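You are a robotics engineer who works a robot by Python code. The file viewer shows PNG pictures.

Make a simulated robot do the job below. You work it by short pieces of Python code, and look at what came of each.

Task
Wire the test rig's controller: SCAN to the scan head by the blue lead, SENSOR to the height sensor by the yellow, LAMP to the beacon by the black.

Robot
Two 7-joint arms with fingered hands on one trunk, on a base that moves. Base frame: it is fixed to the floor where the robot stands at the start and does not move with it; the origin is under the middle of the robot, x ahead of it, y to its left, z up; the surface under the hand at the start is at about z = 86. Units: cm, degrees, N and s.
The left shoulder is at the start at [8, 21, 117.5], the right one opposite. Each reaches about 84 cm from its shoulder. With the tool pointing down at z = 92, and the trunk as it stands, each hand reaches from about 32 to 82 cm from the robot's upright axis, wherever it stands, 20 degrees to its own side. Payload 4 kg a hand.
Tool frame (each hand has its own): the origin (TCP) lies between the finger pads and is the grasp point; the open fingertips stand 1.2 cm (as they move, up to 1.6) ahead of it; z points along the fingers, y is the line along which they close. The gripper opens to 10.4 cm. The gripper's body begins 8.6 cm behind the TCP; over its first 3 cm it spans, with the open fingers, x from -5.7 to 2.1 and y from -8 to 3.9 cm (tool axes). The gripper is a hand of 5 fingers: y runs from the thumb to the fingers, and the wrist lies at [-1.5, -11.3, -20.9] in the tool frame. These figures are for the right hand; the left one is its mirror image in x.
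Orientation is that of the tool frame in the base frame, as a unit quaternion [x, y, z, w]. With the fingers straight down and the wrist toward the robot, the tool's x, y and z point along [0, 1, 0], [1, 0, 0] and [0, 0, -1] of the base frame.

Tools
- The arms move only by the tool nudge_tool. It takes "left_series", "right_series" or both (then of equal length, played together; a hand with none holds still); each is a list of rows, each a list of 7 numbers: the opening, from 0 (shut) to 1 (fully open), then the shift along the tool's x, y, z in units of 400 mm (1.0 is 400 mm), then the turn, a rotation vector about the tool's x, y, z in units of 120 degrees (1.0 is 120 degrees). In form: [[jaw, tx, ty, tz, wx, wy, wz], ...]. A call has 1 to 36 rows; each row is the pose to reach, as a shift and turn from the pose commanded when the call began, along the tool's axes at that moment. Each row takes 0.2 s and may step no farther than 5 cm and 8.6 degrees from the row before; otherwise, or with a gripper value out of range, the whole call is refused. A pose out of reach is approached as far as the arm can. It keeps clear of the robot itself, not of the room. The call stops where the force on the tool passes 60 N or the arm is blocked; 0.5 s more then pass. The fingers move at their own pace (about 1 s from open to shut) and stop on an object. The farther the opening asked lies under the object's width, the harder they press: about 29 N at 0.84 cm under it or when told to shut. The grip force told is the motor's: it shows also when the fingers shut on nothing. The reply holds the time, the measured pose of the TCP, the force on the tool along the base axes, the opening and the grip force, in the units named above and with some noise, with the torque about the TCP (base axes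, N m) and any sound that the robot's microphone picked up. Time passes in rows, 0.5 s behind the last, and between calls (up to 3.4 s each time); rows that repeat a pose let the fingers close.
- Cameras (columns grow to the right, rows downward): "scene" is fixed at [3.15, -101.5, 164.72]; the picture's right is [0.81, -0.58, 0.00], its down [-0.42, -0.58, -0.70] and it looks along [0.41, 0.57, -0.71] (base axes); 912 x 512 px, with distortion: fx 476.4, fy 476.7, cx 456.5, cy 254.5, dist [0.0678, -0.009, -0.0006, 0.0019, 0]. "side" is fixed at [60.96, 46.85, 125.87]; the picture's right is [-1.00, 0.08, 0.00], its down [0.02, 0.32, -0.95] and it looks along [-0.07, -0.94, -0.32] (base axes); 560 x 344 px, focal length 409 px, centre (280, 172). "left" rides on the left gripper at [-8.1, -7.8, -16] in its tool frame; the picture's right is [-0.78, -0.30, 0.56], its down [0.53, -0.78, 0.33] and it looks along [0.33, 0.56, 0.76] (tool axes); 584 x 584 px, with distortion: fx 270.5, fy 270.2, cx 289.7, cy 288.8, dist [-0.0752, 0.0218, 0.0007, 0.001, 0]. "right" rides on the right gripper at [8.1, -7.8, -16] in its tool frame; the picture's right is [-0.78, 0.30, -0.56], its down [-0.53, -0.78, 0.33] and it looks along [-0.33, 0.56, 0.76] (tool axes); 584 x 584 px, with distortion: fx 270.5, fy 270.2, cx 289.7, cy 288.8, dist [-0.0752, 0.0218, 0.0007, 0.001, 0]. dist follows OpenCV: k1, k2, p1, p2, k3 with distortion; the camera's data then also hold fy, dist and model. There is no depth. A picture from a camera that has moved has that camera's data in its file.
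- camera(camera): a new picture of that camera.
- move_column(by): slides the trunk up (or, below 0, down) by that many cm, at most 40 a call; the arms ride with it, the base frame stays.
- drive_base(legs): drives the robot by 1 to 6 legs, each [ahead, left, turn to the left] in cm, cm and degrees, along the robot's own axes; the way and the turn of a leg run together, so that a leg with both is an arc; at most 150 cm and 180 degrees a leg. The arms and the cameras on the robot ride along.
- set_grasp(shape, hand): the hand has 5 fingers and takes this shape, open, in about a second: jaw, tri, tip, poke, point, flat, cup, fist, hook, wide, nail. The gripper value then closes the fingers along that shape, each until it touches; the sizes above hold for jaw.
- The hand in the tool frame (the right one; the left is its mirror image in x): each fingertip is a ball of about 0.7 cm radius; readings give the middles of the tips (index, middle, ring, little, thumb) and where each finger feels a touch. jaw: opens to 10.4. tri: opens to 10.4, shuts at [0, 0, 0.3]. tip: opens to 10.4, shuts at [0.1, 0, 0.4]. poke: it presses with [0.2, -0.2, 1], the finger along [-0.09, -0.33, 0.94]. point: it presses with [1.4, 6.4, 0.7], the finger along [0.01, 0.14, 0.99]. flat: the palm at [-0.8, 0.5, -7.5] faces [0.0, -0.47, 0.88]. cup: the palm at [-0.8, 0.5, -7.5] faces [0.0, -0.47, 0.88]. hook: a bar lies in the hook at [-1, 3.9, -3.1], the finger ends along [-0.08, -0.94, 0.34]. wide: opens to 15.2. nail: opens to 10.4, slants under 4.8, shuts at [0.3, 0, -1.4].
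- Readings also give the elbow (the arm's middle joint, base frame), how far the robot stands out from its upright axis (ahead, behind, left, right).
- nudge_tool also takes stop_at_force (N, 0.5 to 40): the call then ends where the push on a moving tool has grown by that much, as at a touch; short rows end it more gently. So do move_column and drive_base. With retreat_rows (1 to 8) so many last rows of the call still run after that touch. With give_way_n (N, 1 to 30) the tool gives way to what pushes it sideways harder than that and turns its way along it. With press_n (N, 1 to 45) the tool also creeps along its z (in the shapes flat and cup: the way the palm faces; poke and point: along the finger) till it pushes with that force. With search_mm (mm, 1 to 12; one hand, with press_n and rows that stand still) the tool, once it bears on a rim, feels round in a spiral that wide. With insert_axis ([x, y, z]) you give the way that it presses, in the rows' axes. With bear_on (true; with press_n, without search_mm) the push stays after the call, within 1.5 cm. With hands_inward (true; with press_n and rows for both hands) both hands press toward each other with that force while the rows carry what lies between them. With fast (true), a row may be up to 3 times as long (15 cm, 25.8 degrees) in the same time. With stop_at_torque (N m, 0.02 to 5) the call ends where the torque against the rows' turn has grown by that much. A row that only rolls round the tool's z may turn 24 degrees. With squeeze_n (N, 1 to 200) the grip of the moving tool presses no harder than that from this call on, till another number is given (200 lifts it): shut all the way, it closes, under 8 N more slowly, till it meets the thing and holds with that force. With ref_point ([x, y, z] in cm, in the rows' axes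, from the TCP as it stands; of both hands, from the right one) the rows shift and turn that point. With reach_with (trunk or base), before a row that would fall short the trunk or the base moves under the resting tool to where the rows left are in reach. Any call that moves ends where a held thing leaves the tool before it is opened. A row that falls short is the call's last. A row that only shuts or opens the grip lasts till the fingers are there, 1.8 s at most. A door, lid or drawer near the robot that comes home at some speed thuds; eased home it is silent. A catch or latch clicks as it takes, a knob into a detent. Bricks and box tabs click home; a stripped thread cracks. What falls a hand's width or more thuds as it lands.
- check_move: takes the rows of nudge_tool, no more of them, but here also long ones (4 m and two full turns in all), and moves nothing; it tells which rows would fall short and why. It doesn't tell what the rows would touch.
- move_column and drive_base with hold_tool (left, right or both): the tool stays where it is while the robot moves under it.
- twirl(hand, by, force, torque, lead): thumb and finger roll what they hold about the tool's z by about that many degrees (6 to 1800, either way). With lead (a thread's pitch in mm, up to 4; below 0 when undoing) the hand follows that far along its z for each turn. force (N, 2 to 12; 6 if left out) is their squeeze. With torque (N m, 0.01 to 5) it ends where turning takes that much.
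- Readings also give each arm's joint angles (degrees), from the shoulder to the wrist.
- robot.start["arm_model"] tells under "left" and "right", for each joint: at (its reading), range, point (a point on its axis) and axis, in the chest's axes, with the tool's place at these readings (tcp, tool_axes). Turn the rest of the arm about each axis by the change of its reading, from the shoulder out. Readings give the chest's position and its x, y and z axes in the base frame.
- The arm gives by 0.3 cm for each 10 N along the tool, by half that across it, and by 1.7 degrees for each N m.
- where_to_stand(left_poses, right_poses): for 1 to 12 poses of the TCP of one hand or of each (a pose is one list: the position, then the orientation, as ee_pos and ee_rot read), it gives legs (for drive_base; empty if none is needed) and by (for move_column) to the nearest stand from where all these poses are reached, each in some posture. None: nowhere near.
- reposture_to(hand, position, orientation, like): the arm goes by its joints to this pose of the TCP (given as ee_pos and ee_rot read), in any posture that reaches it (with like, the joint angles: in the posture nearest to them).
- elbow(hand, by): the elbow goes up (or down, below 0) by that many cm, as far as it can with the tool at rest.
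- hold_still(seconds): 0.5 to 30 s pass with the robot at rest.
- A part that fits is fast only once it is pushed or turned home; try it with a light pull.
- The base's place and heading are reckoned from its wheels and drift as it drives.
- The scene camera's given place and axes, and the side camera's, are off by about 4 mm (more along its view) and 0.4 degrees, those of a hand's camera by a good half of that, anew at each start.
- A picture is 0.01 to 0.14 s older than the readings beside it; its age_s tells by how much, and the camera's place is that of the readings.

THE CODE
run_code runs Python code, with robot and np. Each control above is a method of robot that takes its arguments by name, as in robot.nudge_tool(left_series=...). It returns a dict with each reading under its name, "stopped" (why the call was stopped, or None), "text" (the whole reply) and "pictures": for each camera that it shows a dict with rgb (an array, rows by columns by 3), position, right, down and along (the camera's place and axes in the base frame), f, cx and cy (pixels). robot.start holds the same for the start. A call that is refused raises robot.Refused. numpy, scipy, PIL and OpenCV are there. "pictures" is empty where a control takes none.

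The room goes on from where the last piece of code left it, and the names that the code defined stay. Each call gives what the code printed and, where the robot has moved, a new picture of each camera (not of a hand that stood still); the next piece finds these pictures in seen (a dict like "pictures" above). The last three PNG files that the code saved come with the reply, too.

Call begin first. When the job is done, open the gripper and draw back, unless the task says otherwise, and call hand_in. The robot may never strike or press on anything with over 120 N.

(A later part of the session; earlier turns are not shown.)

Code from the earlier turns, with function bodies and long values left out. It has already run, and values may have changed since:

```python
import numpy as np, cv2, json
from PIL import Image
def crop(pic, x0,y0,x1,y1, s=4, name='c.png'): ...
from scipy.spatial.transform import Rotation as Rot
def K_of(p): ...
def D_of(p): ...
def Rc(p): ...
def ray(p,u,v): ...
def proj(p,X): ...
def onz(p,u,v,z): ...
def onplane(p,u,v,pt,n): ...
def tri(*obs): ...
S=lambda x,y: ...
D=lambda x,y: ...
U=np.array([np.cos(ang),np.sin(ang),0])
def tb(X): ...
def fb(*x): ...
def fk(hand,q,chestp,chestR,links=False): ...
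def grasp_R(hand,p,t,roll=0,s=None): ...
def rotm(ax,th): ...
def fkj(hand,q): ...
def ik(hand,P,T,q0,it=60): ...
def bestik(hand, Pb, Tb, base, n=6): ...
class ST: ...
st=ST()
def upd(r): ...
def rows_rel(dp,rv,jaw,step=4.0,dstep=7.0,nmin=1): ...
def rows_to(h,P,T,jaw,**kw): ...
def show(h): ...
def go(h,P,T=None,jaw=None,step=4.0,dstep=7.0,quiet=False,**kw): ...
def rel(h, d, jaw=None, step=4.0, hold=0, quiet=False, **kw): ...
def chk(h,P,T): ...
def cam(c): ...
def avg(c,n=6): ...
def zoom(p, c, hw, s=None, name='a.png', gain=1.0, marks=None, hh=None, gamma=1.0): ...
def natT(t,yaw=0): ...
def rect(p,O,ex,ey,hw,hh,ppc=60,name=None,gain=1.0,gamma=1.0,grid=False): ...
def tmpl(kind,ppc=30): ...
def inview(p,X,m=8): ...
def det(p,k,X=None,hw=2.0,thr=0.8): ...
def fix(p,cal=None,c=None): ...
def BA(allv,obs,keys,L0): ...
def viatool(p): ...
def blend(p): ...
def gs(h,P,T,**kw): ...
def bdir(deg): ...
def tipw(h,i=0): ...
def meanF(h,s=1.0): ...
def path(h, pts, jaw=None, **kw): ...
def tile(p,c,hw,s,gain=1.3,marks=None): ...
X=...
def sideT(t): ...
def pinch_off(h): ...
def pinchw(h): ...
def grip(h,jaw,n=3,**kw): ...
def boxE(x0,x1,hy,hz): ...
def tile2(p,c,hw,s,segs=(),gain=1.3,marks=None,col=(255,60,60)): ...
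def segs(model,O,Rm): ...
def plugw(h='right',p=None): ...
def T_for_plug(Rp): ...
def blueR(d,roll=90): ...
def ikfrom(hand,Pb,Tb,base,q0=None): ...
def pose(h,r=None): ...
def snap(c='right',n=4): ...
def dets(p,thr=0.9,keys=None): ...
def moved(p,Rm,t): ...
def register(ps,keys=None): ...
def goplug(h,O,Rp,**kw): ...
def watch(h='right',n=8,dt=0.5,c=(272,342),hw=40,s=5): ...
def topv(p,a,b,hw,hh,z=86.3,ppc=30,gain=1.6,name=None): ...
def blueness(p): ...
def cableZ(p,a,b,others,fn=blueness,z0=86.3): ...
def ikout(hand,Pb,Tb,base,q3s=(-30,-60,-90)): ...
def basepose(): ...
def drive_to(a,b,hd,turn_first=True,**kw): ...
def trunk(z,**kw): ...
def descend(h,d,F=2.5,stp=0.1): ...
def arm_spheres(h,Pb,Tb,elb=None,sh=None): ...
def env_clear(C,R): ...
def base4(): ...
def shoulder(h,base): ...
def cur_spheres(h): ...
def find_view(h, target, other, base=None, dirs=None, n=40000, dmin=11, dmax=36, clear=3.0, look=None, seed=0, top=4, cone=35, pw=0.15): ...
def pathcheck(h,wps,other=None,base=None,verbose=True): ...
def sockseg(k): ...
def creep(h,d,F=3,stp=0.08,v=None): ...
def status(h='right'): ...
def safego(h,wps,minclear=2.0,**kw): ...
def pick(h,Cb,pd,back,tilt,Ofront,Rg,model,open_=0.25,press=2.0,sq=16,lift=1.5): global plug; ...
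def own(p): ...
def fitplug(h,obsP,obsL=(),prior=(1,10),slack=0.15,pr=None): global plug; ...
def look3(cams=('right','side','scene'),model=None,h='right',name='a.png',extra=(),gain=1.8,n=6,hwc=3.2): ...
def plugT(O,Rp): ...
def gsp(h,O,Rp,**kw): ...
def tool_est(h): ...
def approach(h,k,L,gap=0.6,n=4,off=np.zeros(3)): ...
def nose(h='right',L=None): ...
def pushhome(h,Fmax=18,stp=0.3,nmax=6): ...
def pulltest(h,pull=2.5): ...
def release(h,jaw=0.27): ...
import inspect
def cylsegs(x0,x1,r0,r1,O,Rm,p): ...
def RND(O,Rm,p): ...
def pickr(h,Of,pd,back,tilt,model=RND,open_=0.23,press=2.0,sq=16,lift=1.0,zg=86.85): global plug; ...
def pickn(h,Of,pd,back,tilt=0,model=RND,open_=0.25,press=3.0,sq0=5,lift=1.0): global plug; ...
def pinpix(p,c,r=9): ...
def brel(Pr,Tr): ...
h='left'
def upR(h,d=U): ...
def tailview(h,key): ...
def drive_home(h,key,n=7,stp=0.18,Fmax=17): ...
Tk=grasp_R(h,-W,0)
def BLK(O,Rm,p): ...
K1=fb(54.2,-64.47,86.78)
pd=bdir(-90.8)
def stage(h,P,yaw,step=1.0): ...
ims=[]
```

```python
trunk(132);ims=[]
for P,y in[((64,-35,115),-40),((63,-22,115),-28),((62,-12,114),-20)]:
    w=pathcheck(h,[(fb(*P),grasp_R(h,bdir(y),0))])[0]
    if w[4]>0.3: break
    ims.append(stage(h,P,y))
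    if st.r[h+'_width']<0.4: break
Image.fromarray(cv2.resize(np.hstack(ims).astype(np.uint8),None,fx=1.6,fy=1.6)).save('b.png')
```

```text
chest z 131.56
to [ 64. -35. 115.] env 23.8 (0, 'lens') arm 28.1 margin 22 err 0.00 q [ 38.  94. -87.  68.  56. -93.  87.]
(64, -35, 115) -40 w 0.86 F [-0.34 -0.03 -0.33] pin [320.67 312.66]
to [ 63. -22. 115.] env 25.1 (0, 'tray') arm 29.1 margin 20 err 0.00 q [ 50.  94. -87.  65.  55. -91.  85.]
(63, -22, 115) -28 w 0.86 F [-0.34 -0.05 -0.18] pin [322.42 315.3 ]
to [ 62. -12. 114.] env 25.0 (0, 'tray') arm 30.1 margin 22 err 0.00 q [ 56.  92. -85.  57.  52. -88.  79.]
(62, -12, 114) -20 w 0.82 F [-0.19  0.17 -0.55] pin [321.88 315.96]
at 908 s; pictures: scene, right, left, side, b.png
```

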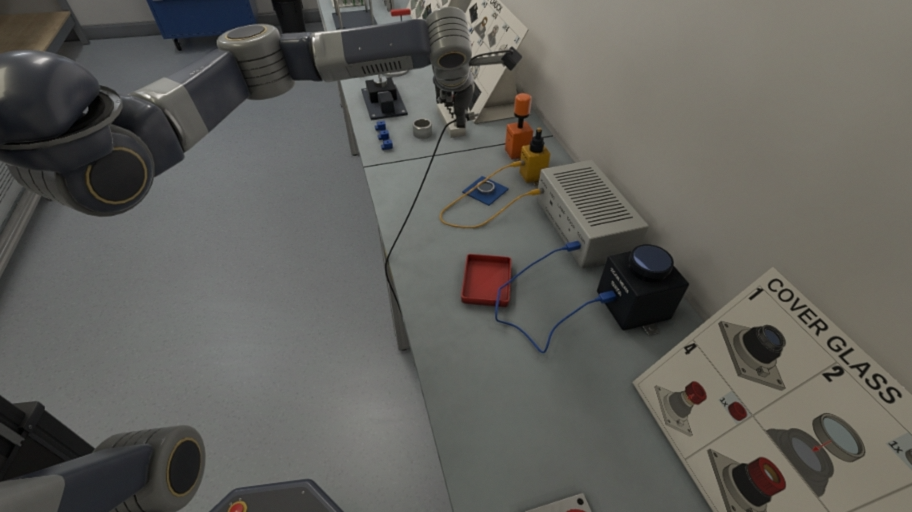

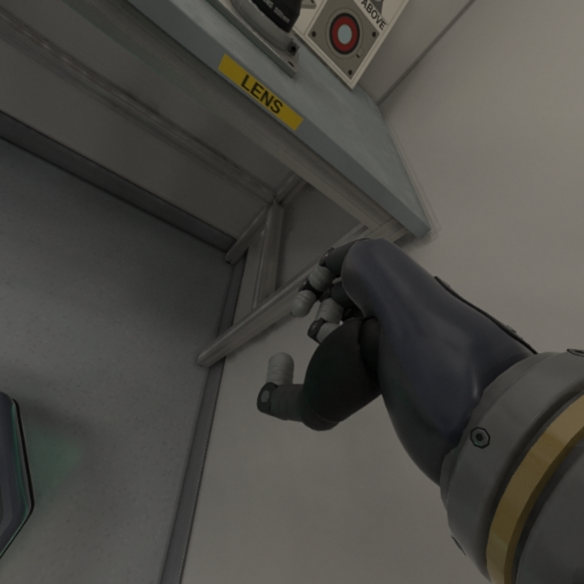

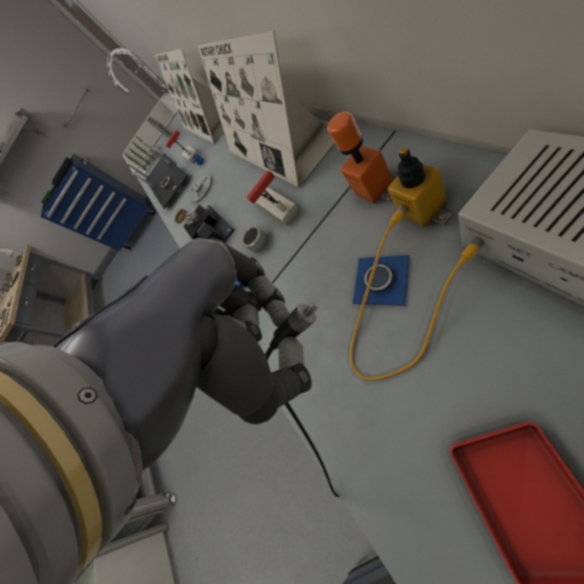

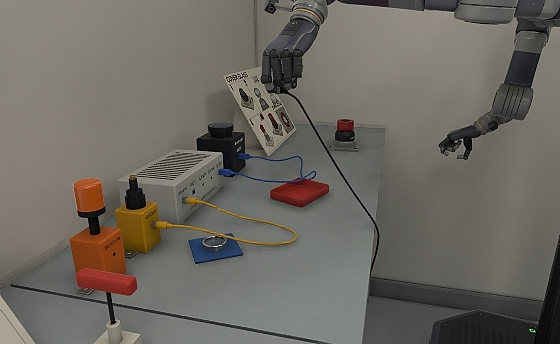

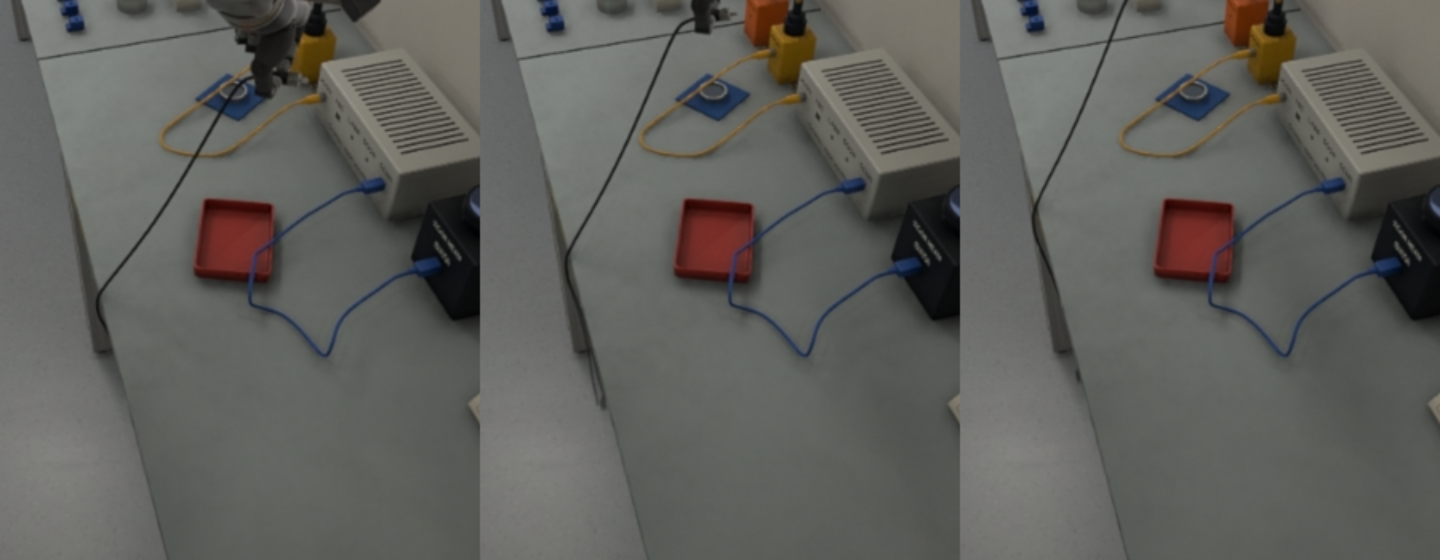

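```python
q=snap('scene',4);s_=snap('side',4)
Image.fromarray(np.hstack([tile2(q,np.array([405.,320.]),80,4,gain=1.6),tile2(s_,np.array([372.,255.]),80,4,gain=1.6)])).save('a.png')
def TT(yaw,t): return grasp_R('left',bdir(yaw),t)
print(robot.where_to_stand(left_poses=[[*fb(54,-52,181).tolist(),*Rot.from_matrix(TT(-55,75)).as_quat().tolist()]])['text'][:400])
WP=[((56,-18,128),-30,20),((46,-24,143),-40,45),((39,-32,160),-48,65),((39,-40,181),-55,80),((54,-52,181),-60,80),((53,-30,159),-45,60),((52,-10,138),-35,35)]
for cz in(135,140,145):
    print(cz);pathcheck(h,[(fb(*P),TT(y,t)) for P,y,t in WP],base=(*basepose(),cz))
print(robot.start['text'][:1500])
```

```text
legs: None
by: None
135
to [ 56. -18. 128.] env 28.0 (0, 'pad') arm 32.1 margin 27 err 0.00 q [ 77.  95. -70.  91.  60. -88.  86.]
to [ 46. -24. 143.] env 40.4 (0, 'tray') arm 33.3 margin 17 err 0.00 q [ 90.  92. -36. 107.  78. -94.  87.]
to [ 39. -32. 160.] env 50.4 (14, 'table') arm 33.5 margin 17 err 0.00 q [ 87. 107. -13.  99.  93. -97. 101.]
to [ 39. -40. 181.] env 55.5 (16, 'table') arm 34.9 margin 0 err 10.28 q [ 64. 124.  -6.  63.  78. -98. 102.]
to [ 54. -52. 181.] env 41.7 (1, 'wall') arm 31.0 margin 0 err 10.23 q [ 13. 124.  -9.  44.  32. -90.  87.]
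to [ 53. -30. 159.] env 41.9 (1, 'wall') arm 31.2 margin 0 err 4.54 q [ 62. 104. -22.  82.  65. -98.  87.]
to [ 52. -10. 138.] env 43.9 (0, 'wall') arm 32.8 margin 18 err 0.00 q [ 86.  88. -43.  84.  65. -89.  64.]
140
to [ 56. -18. 128.] env 28.0 (0, 'pad') arm 34.8 margin 29 err 0.00 q [ 78.  89. -74.  94.  54. -84.  89.]
to [ 46. -24. 143.] env 40.4 (0, 'tray') arm 35.4 margin 16 err 0.00 q [ 91.  83. -40. 114.  72. -92.  87.]
to [ 39. -32. 160.] env 50.9 (14, 'table') arm 35.5 margin 17 err 0.00 q [ 88.  99. -14. 109.  91. -96. 102.]
to [ 39. -40. 181.] env 57.1 (1, 'wall') arm 37.5 margin 0 err 2.80 q [ 71. 124.  -9.  76.  85. -93. 108.]
to [ 54. -52. 181.] env 41.7 (1, 'wall') arm 35.5 margin 0 err 2.80 q [ 26. 123. -21.  60.  51. -87.  98.]
to [ 53. -30. 159.] env 41.9 (1, 'wall') arm 35.5 margin 4 err 0.00 q [ 69.  98. -28.  92.  69. -92.  91.]
to [ 52. -10. 138.] env 43.9 (0, 'wall') arm 34.8 margin 20 err 0.00 q [ 87.  79. -45.  90.  60. -87.  63.]
145
to [ 56. -18. 128.] env 28.0 (0, 'pad') arm 37.5 margin 28 err 0.00 q [ 79.  83. -79.  95.  48. -81.  91.]
to [ 46. -24. 143.] env 40.4 (0, 'tray') arm 37.3 margin 14 err 0.00 q [ 93.  73. -45. 120.  65. -89.  85.]
to [ 39. -32. 160.] env 51.1 (14, 'table') arm 37.4 margin 16 err 0.00 q [ 88.  89. -15. 118.  89. -96. 103.]
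to [ 39. -40. 181.] env 57.1 (1, 'wall') arm 40.0 margin 5 err 0.00 q [ 75. 119. -10.  88.  88. -90. 112.]
to [ 54. -52. 181.] env 41.7 (1, 'wall') arm 38.8 margin 4 err 0.00 q [ 35. 116. -27.  73.  59. -83. 106.]
to [ 53. -30. 159.] env 41.9 (1, 'wall') arm 38.8 margin 11 err 0.00 q [ 73.  91. -33. 100.  68. -87.  93.]
to [ 52. -10. 138.] env 43.9 (0, 'wall') arm 36.7 margin 20 err 0.00 q [ 87.  70. -45.  93.  53. -85.  61.]
time: 0.0
left_ee_pos: [56.35, -10.65, 117.98]
left_ee_rot: [0.708, 0.707, -0.001, -0.001]
left_wrist_force: [0.0, -0.8, 0.9]
left_moment: [0.02, -0.02, -0.02]
left_width: 10.36
left_gripper_force: 0.1
left_shape: jaw
left_fingertips: [[-0.62, 5.83, 0.25], [1.08, 5.93, 0.49], [2.82, 5.96, 0.06], [4.31, 5.65, -1.93], [0.06, -5.9, 0.26]]
left_joint angles: [-34.0, 88.7, -10.7, 52.4, -11.3, -110.3, 30.3]
left_elbow: [33.14, 4.54, 115.07]
right_ee_pos: [33.94, -44.9, 114.97]
right_ee_rot: [0.708, 0.707, 0.0, -0.001]
right_wrist_force: [-0.4, -0.3, -0.2]
right_moment: [0.0, -0.01, -0.01]
right_width: 10.35
right_gripper_force: 0.0
right_shape: jaw
right_fingertips: [[0.6, 5.79, 0.3], [-1.08, 5.94, 0.43], [-2.83, 5.93, -0.01], [-4.28, 5.73, -1.89], [0.03, -6.0, 0.23]]
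right_joint angles: [86.4, 78.1, -28.4, 102.5, 82.8, -115.3, 3.9]
right_elbow: [9.0, -49.8, 109.52]
trunk travel left (down, up): [-55.0, 29.0]
robot x, y, heading: [0.12, 0.17, 0.4]
stands out: [64.0, 27.0, 29.7, 56.0]
chest position: [0.3, -0.25, 117.46]
chest axes: [[1.0, 0.0, -0.0023], [0.0, 1.0, 0.002], [0.0023, -0.002, 1.0]]
at 913 s; pictures: scene, side, a.png
```

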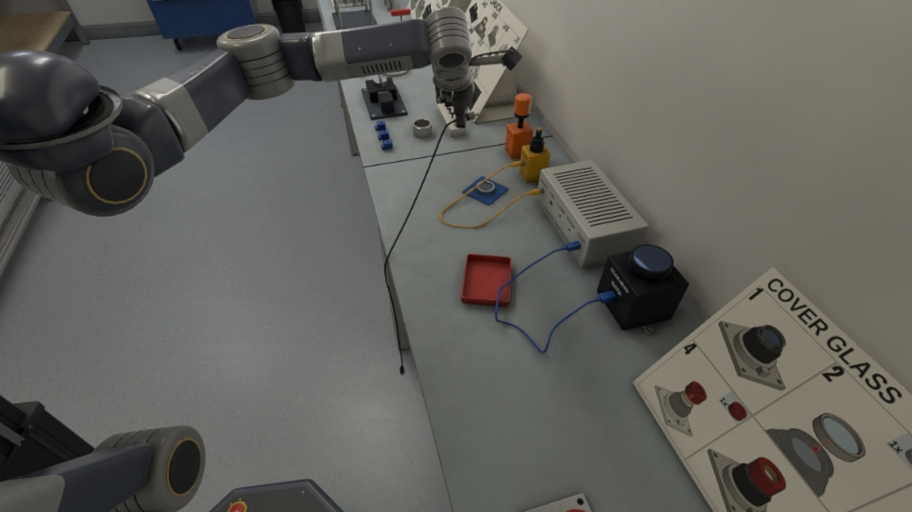

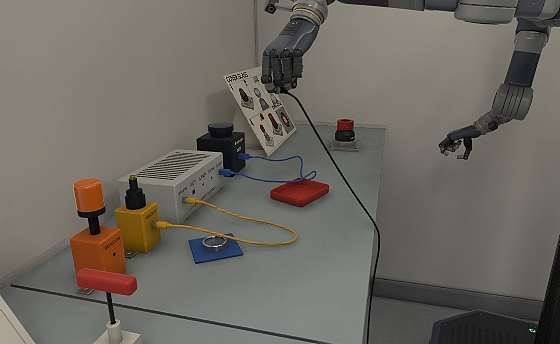

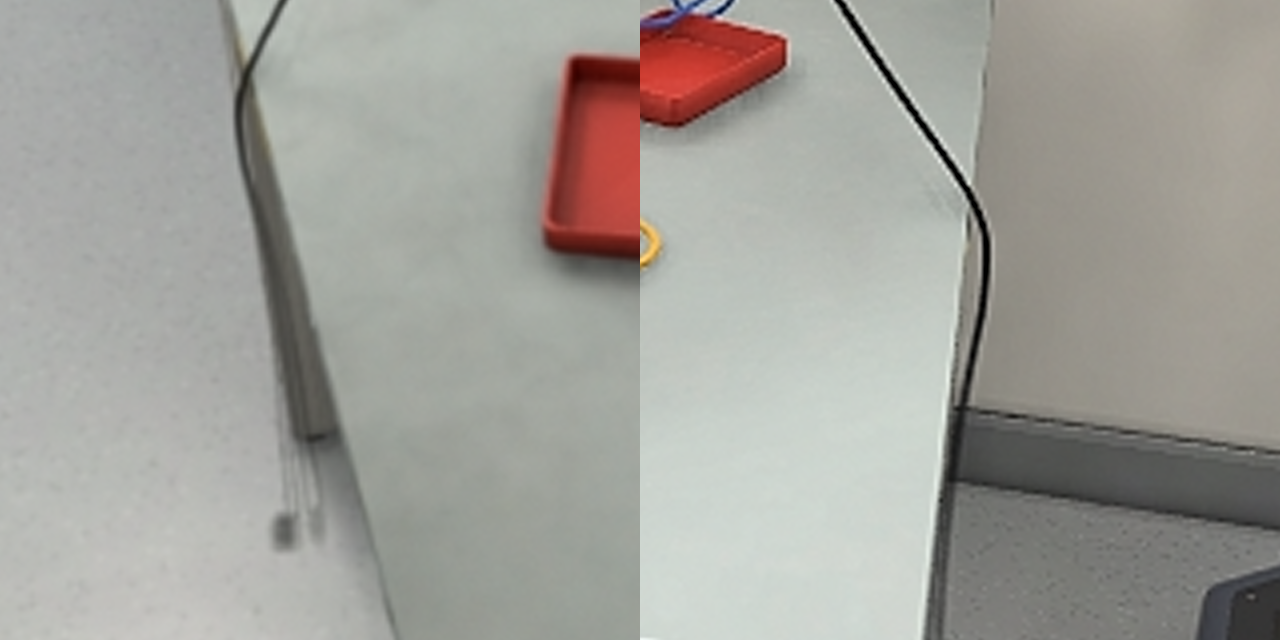

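```python
def goS(h,P,T,step=0.8,dstep=2.5,**kw):
    for it in range(5):
        rows=rows_to(h,P,T,st.jaw[h],step=step,dstep=dstep)
        r=upd(robot.nudge_tool(**{h+'_series':rows[:36]},**kw))
        if r.get('stopped'): print('stopped');return False
        if len(rows)<=36: break
    p,t=pose(h);print(tb(p),'err %.1f'%np.linalg.norm(p-P),'w',st.r[h+'_width'],'q',st.r[h+'_joint angles']);return st.r[h+'_width']>0.4
trunk(145,stop_at_force=5);print(st.r['left_width'],st.r['trunk travel left (down, up)'])
ok=goS(h,fb(54,-17,136),TT(-30,25),stop_at_force=5)
ok=ok and goS(h,fb(44,-22,147),TT(-40,50),stop_at_force=5)
ok=ok and goS(h,fb(38,-28,158),TT(-48,70),stop_at_force=5)
upd(robot.hold_still(seconds=1));print(st.r['left_touch'])
```

```text
chest z 144.87
0.82 [-82.4, 1.6]
[ 53.83 -16.78 135.97] err 0.3 w 0.82 q [85.0, 86.9, -67.1, 98.9, 56.3, -84.8, 86.2]
[ 44.19 -22.03 146.96] err 0.2 w 0.87 q [93.2, 72.0, -32.4, 117.1, 71.3, -94.0, 80.2]
[ 37.76 -28.05 157.9 ] err 0.3 w 0.85 q [92.4, 76.9, -11.7, 119.2, 90.4, -94.3, 93.4]
[[-0.46, 0.62, -1.36], None, None, None, [-0.33, -0.83, -1.52]]
at 941 s; pictures: scene, right, left, side
```

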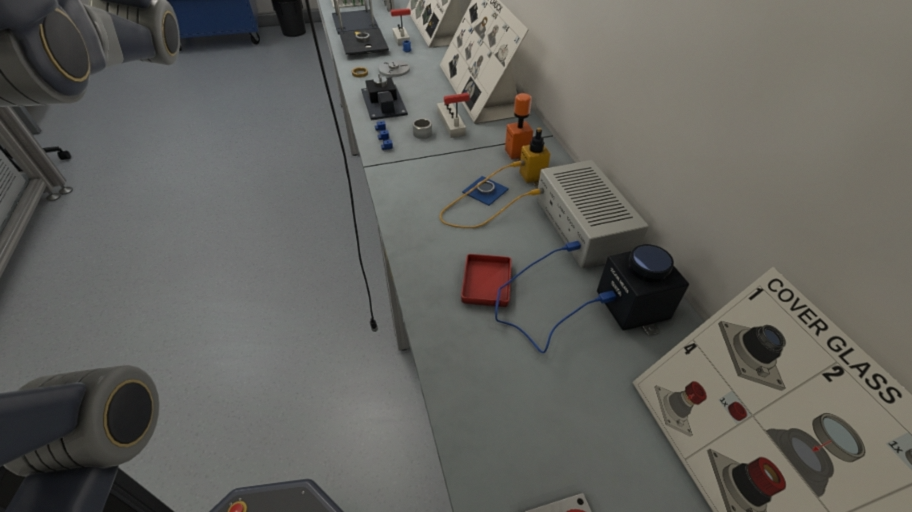

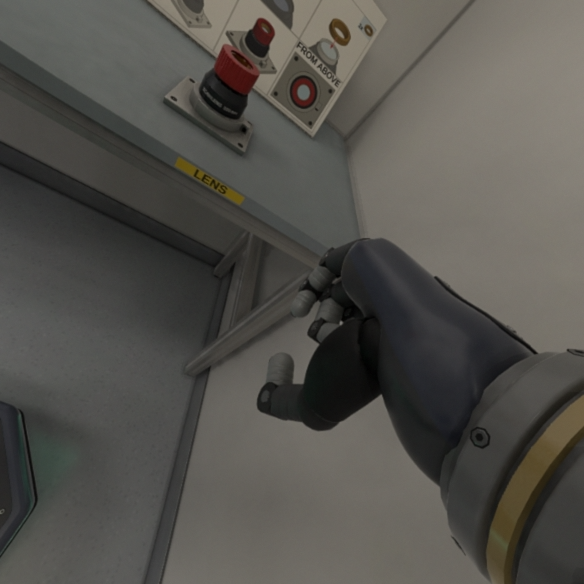

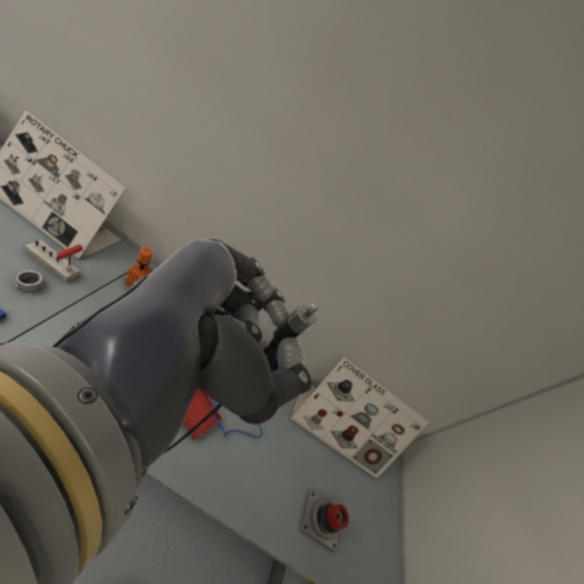

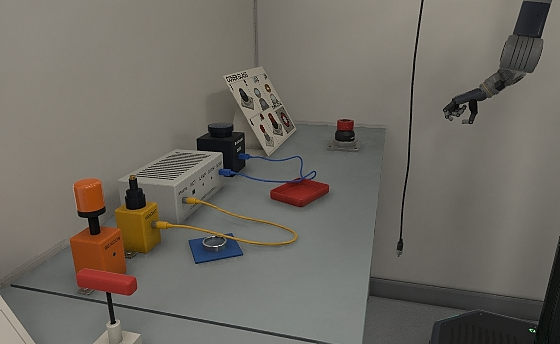

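```python
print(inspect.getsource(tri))
q=seen['scene'];s_=seen['side']
X=tri([(snap('scene',1),375,331),(snap('side',1),398,257)]);print(X if not isinstance(X,np.ndarray) else tb(X))
for t in(80,95,105):
    pathcheck(h,[(fb(38,-38,182),TT(-55,t)),(fb(54,-50,182),TT(-60,t))])
```

```text
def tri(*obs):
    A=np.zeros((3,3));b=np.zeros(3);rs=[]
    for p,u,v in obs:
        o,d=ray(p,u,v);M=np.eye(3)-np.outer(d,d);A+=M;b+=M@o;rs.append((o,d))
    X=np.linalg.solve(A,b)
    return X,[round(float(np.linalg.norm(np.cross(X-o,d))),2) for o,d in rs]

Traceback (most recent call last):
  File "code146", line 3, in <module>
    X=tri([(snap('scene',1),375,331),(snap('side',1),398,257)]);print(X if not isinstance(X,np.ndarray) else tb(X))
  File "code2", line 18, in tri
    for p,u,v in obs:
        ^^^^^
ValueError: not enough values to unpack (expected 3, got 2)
at 943 s; pictures: none, as the robot has not moved
```

```python
X=tri((snap('scene',1),375,331),(snap('side',1),398,257));print(tb(X[0]),X[1])
for t in(80,95,105):
    pathcheck(h,[(fb(38,-38,182),TT(-55,t)),(fb(54,-50,182),TT(-60,t))])
```

```text
[ 36.76 -27.6   73.77] [0.03, 0.03]
to [ 38. -38. 182.] env 53.2 (14, 'table') arm 30.1 margin 4 err 0.00 q [ 78. 120.  -8.  85.  90. -91. 109.]
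to [ 54. -50. 182.] env 41.7 (1, 'wall') arm 30.6 margin 3 err 0.00 q [ 38. 118. -26.  70.  61. -83. 103.]
to [ 38. -38. 182.] env 52.5 (14, 'table') arm 29.9 margin 14 err 0.00 q [ 74. 110.  -7.  98.  81. -84. 122.]
to [ 54. -50. 182.] env 41.6 (1, 'wall') arm 29.9 margin 13 err 0.00 q [ 39. 108. -26.  83.  53. -72. 117.]
to [ 38. -38. 182.] env 52.0 (14, 'table') arm 29.8 margin 18 err 0.00 q [ 70. 105.  -7. 106.  71. -80. 131.]
to [ 54. -50. 182.] env 41.5 (1, 'wall') arm 28.8 margin 19 err 0.00 q [ 35. 101. -24.  89.  42. -68. 124.]
at 943 s; pictures: none, as the robot has not moved
```

```python
S1=[((75,-19,173),-60,95),((70.5,-19,166),-55,85),((61,-18.5,156),-48,68),((52,-12,145),-38,48),((49,0,133),-28,28)]
ok=goS(h,fb(38,-28,175.5),TT(-52,92),stop_at_force=5)
ok=ok and goS(h,fb(54,-22,175.5),TT(-52,95),step=0.7,stop_at_force=5)
if ok:
    drive_to(0,-42,-10,hold_tool='left');show(h);print(st.r['left_touch'])
    pathcheck(h,[(fb(*P),TT(y,t)) for P,y,t in S1])
```

```text
[ 37.9  -27.97 175.68] err 0.2 w 0.85 q [86.0, 93.8, -5.0, 100.3, 89.7, -83.2, 105.2]
[ 54.13 -22.01 175.33] err 0.2 w 0.85 q [70.5, 91.2, -16.5, 77.7, 79.4, -67.7, 85.9]
base [ -0.02 -42.3   -9.8 ] chest z 145.07
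left bench [ 53.91 -22.03 175.23] F [-0.64 -1.18 -1.1 ] w 0.85 g 6.8 q [65.6, 96.4, -24.8, 100.0, 64.5, -69.0, 118.2] elb [ 27.62   2.91 146.3 ]
[[-0.39, 0.63, -1.41], None, None, None, [-0.35, -0.88, -1.52]]
to [ 75. -19. 173.] env 20.6 (1, 'wall') arm 28.9 margin 29 err 0.00 q [ 42.  95. -25.  50.  73. -50.  72.]
to [ 71. -19. 166.] env 22.3 (1, 'wall') arm 28.8 margin 32 err 0.00 q [ 51.  87. -31.  73.  63. -58.  85.]
to [ 61. -18. 156.] env 27.6 (1, 'wall') arm 28.8 margin 38 err 0.00 q [ 64.  80. -37. 101.  57. -77.  95.]
to [ 52. -12. 145.] env 37.2 (1, 'wall') arm 29.1 margin 24 err 0.00 q [ 83.  76. -45. 119.  59. -91.  94.]
to [ 49.  -0. 133.] env 39.3 (1, 'post2') arm 28.3 margin 13 err 0.00 q [ 94.  66. -57. 114.  46. -94.  77.]
at 963 s; pictures: scene, right, left, side
```

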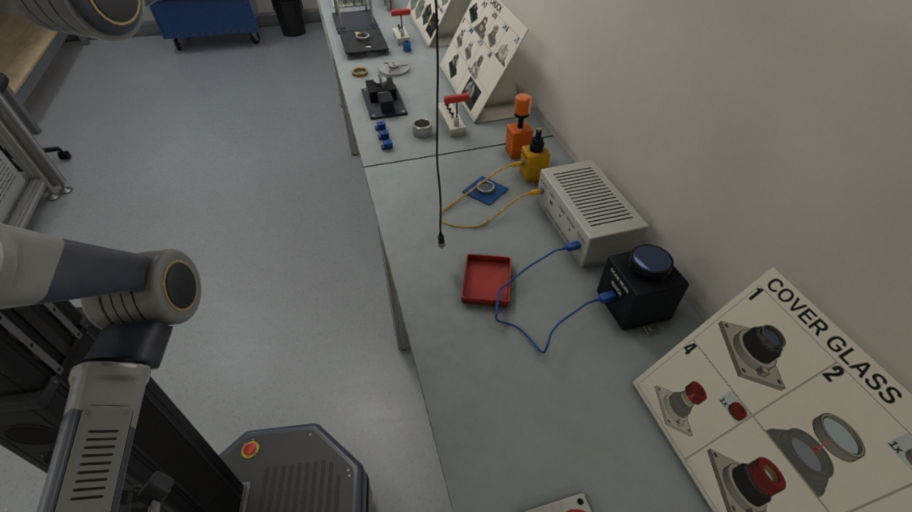

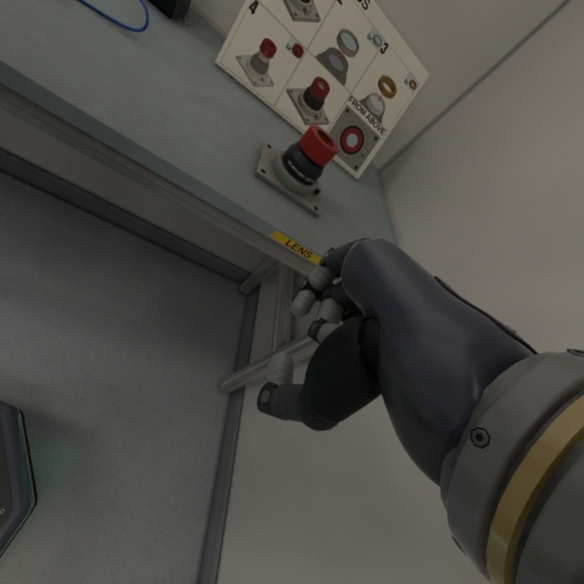

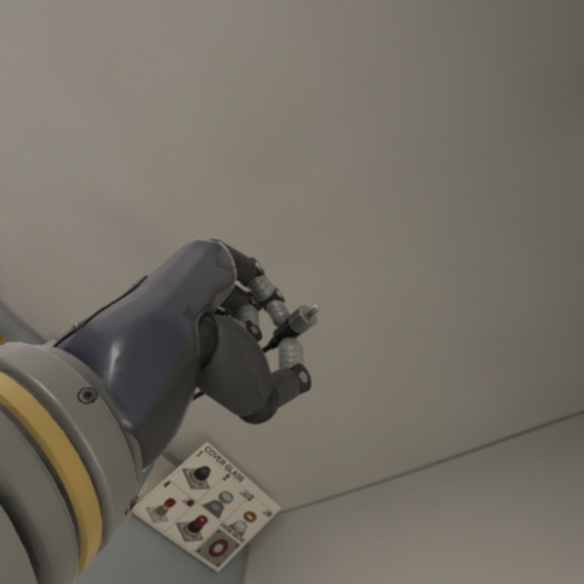

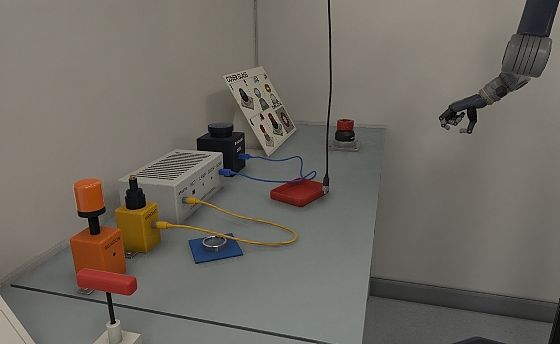

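```python
ok=goS(h,fb(75.5,-19.5,175),TT(-55,95),step=0.6,stop_at_force=5)
upd(robot.hold_still(seconds=3))
ims=[]
for k in range(3):
    upd(robot.hold_still(seconds=0.6));q=snap('scene',1);s_=snap('side',1);c=fb(74.5,-19,92)
    ims.append(np.vstack([tile2(q,c,40,5,gain=1.5,marks=[fb(74.5,-19,90.9)]),tile2(s_,c,40,5,gain=1.5,marks=[fb(74.5,-19,90.9)])]))
Image.fromarray(np.hstack(ims)).save('a.png')
```

```text
[ 75.6  -19.53 175.06] err 0.1 w 0.85 q [43.4, 99.8, -32.2, 51.4, 70.5, -46.1, 81.7]
at 977 s; pictures: scene, left, side, a.png
```

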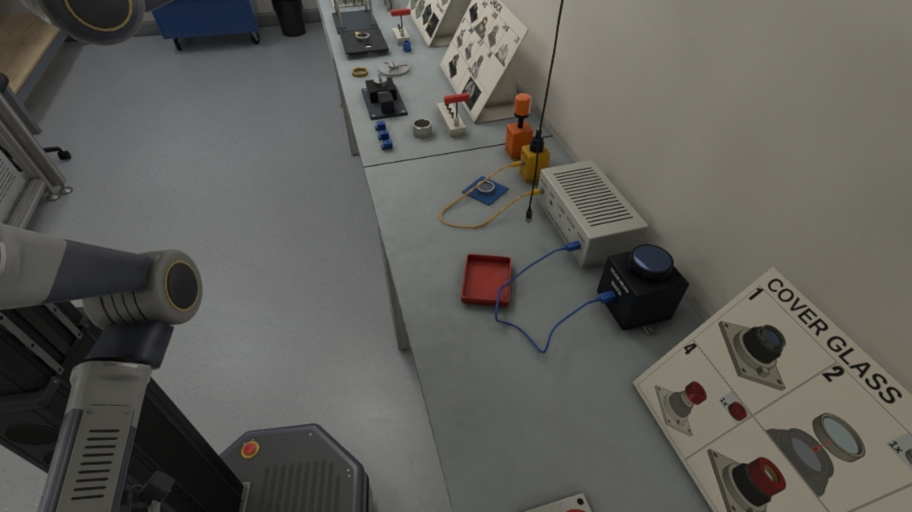

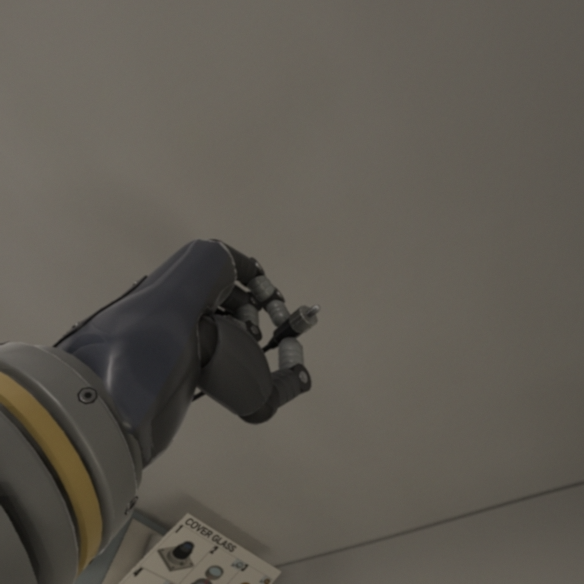

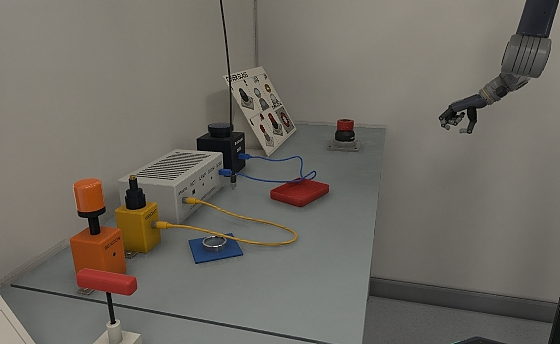

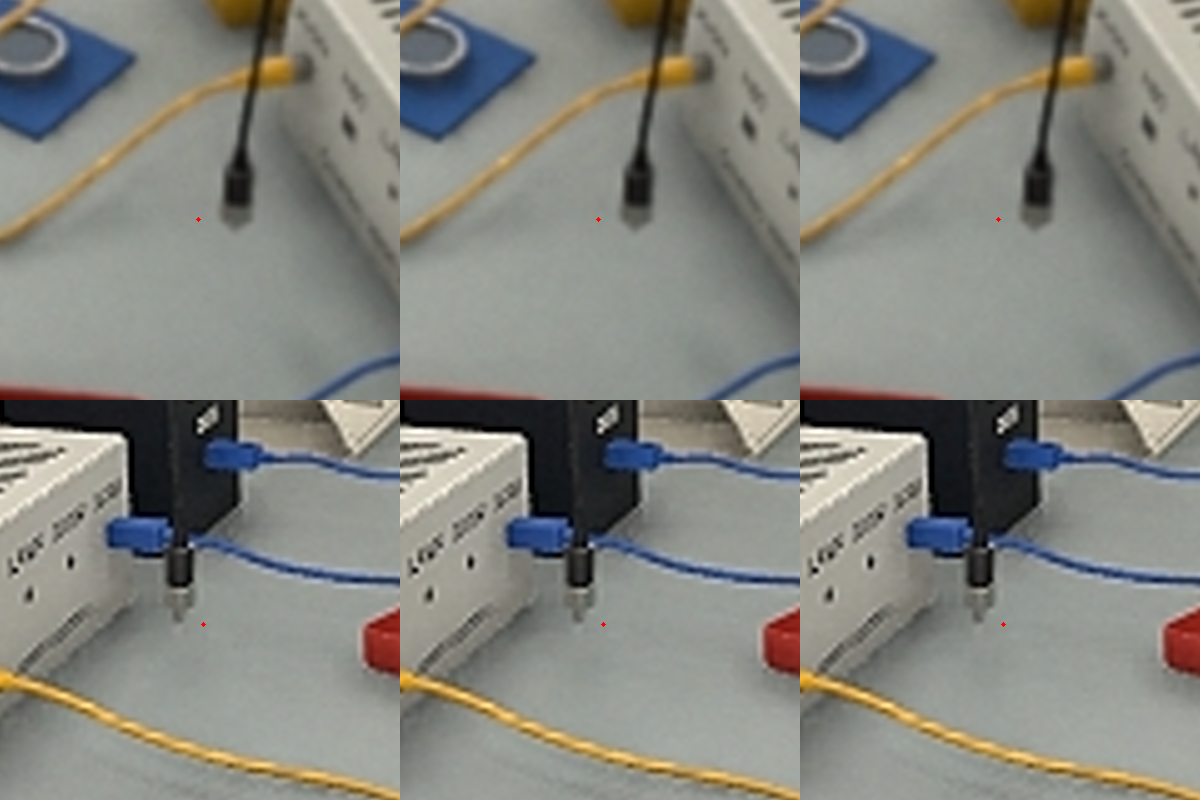

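```python
ims=[]
def sc():
    upd(robot.hold_still(seconds=0.6));q=snap('scene',1);s_=snap('side',1)
    return np.vstack([cv2.resize(q['rgb'][120:330,360:620],(520,420)),cv2.resize(s_['rgb'][110:320,130:390],(520,420))]).astype(np.uint8)
goS(h,fb(75.5,-19.2,170.6),TT(-55,92),step=0.5)
goS(h,fb(68,-18.5,166.8),TT(-55,85),step=0.5);ims.append(sc())
goS(h,fb(62,-18,161),TT(-52,75),step=0.6);ims.append(sc())
goS(h,fb(56,-16.5,155),TT(-48,65),step=0.6);ims.append(sc())
Image.fromarray(np.hstack(ims)).save('b.png')
```

```text
[ 75.58 -19.2  170.6 ] err 0.1 w 0.85 q [45.5, 94.4, -33.1, 57.3, 68.8, -47.3, 81.5]
[ 67.92 -18.23 166.82] err 0.3 w 0.85 q [57.9, 89.3, -35.1, 78.5, 68.4, -57.0, 89.9]
[ 62.16 -18.3  161.06] err 0.3 w 0.85 q [67.1, 86.1, -37.4, 94.4, 67.3, -67.0, 94.1]
[ 55.87 -16.35 154.94] err 0.2 w 0.86 q [77.6, 82.9, -38.4, 108.9, 68.0, -77.3, 96.4]
at 994 s; pictures: scene, left, side, b.png
```

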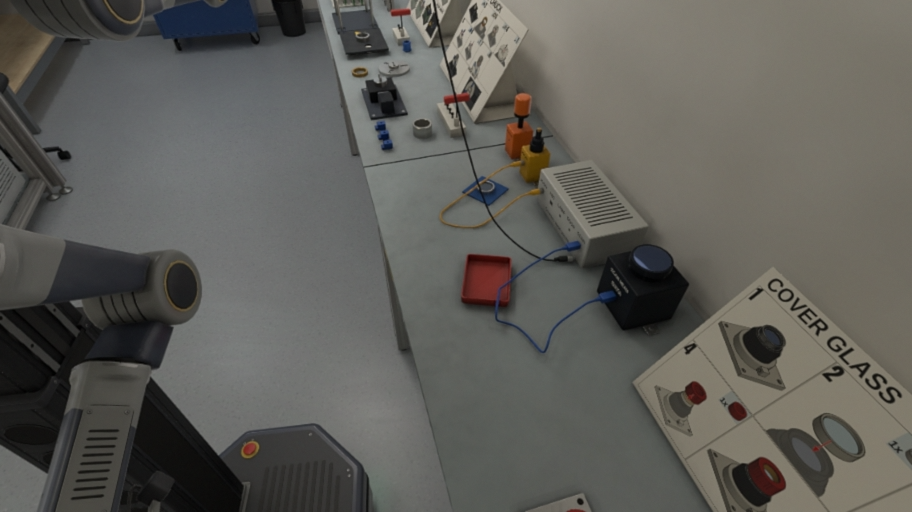

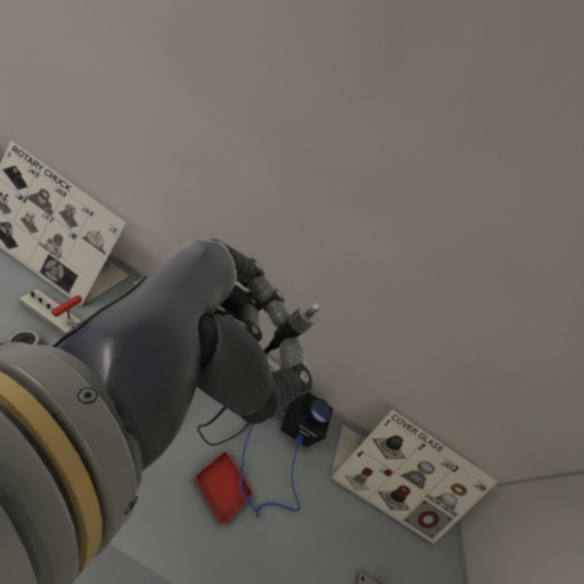

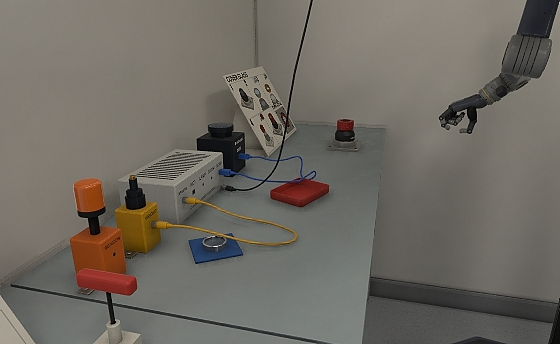

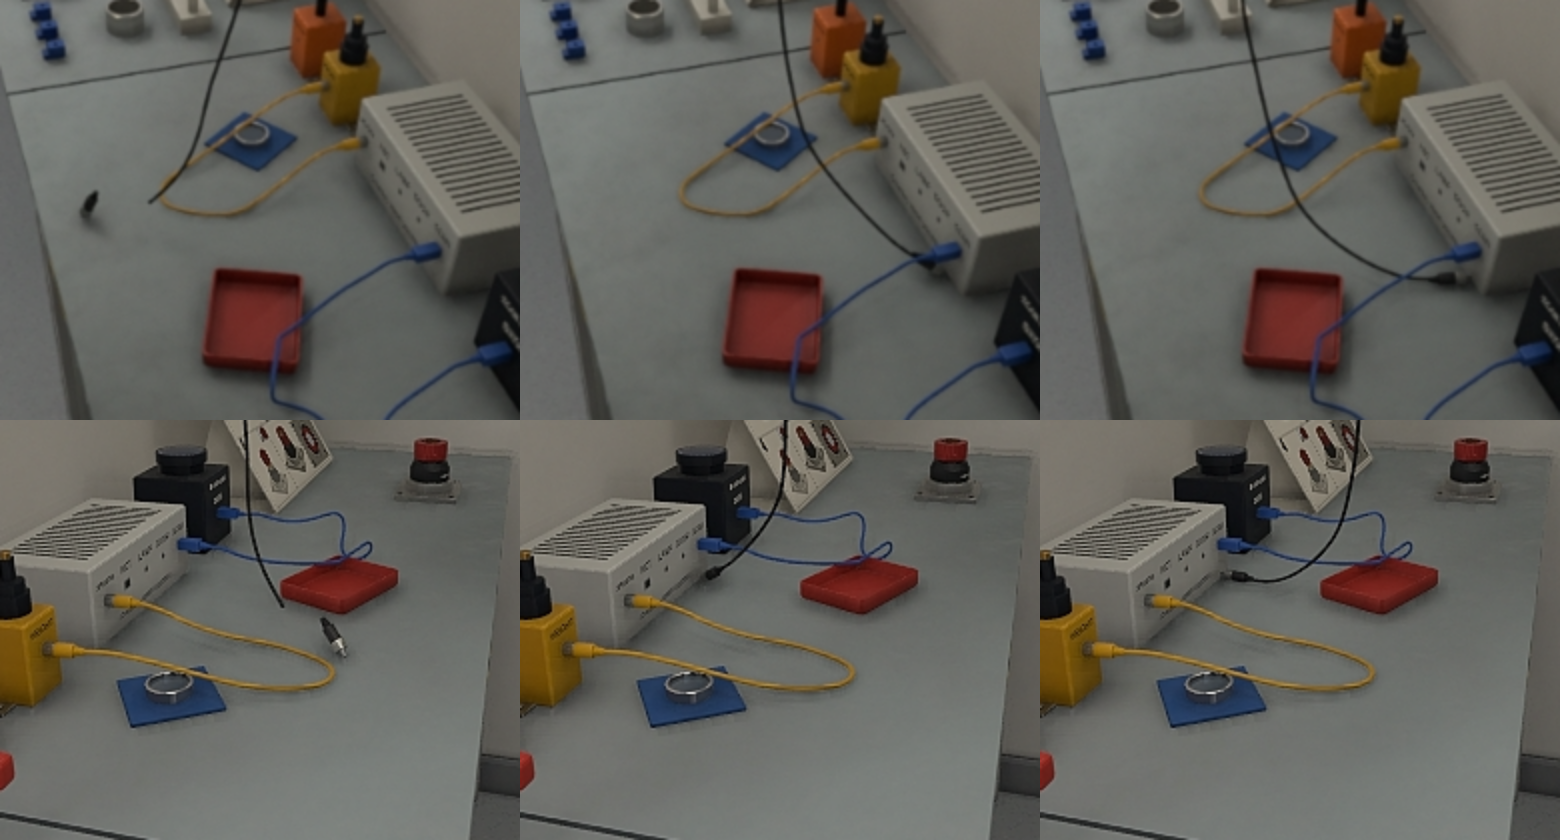

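```python
ims=[]
goS(h,fb(50,-10,148),TT(-40,52),step=0.6,stop_at_force=4);ims.append(sc())
goS(h,fb(47,-3,142),TT(-33,40),step=0.6,stop_at_force=4);ims.append(sc())
Image.fromarray(np.hstack(ims)).save('b.png')
q=snap('scene',4);topv(q,68,-15,30,22,z=86.5,ppc=16,name='c.png')
```

```text
[ 49.95 -10.09 147.98] err 0.1 w 0.84 q [91.5, 79.0, -40.3, 117.2, 70.4, -86.4, 90.7]
[ 47.23  -3.   142.05] err 0.2 w 0.84 q [97.6, 73.3, -43.8, 117.4, 63.5, -93.6, 80.7]
at 1008 s; pictures: scene, left, side, b.png, c.png
```

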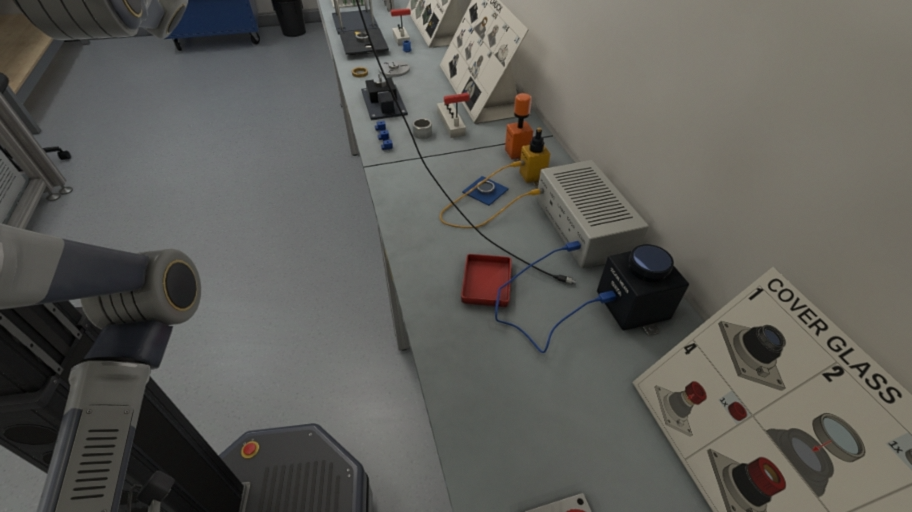

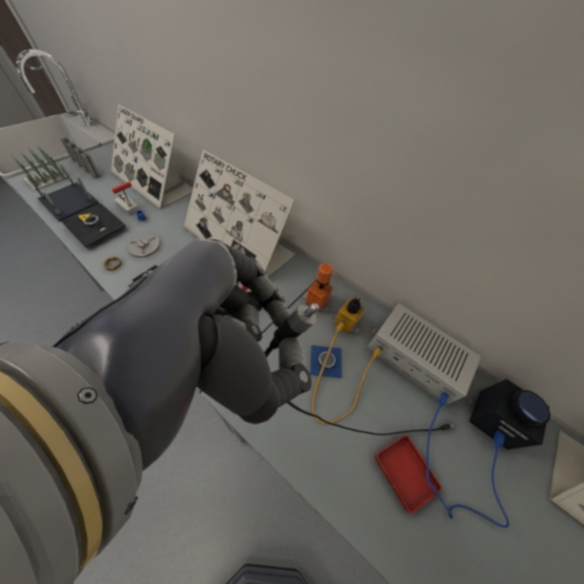

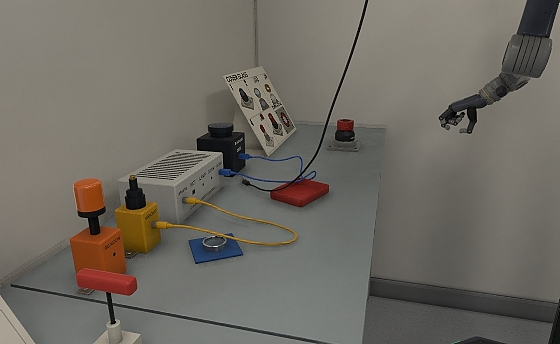

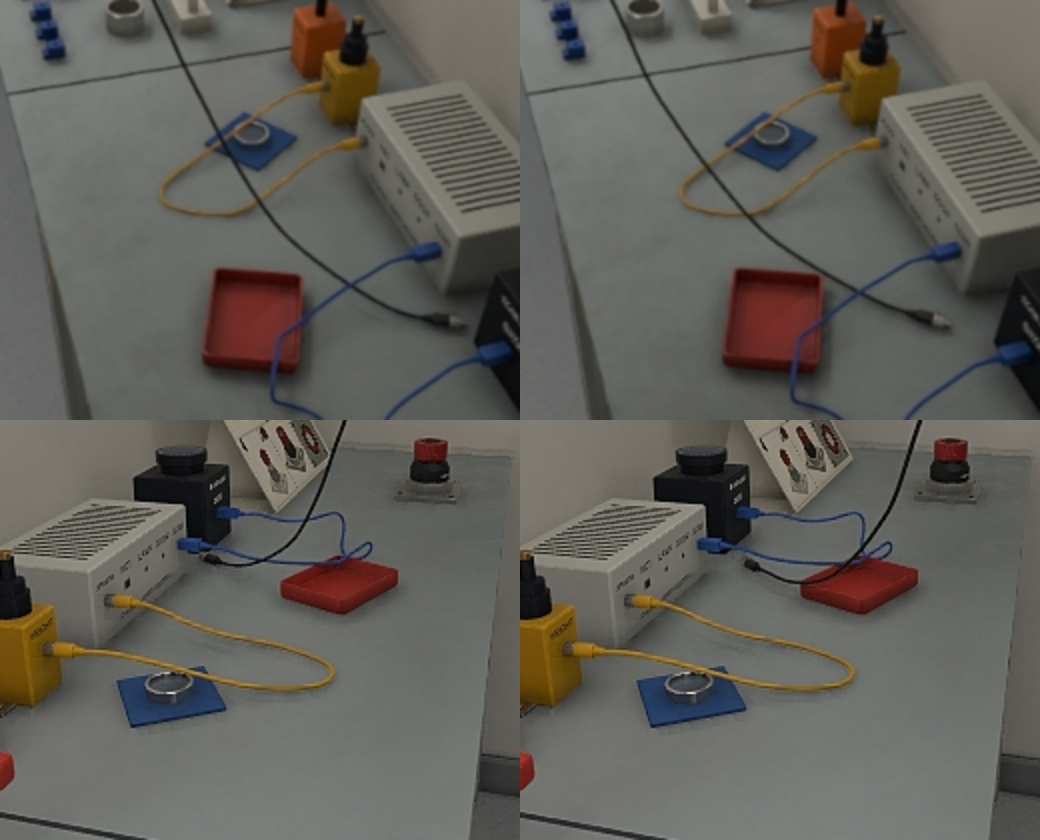

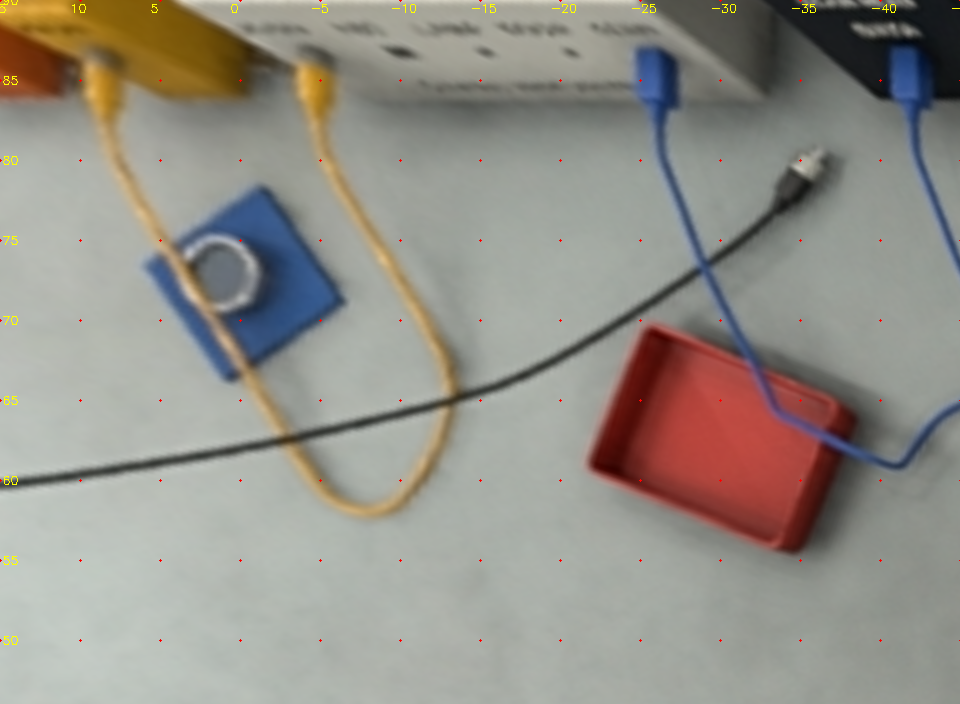

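```python
drive_to(-8,-30,-10,hold_tool='left');show(h)
ims=[]
goS(h,fb(50,6,145),TT(-25,40),step=0.6,stop_at_force=4);ims.append(sc())
goS(h,fb(51,10,149),TT(-22,45),step=0.6,stop_at_force=4);ims.append(sc())
Image.fromarray(np.hstack(ims)).save('b.png')
q=snap('scene',2);topv(q,68,-15,30,22,z=86.5,ppc=16,name='c.png')
```

```text
base [ -8.27 -30.31 -10.  ] chest z 145.18
left bench [ 47.11  -3.47 142.  ] F [ 0.33  0.86 -0.8 ] w 0.84 g 7.3 q [72.2, 83.0, -54.1, 115.9, 50.8, -98.4, 105.8] elb [ 15.8   16.79 140.44]
[ 49.95   6.08 145.05] err 0.1 w 0.84 q [76.6, 86.2, -50.9, 101.9, 51.3, -94.5, 96.7]
[ 50.91   9.92 149.01] err 0.1 w 0.84 q [77.6, 87.4, -47.1, 96.0, 50.7, -91.2, 94.9]
at 1020 s; pictures: scene, right, left, side, b.png, c.png
```

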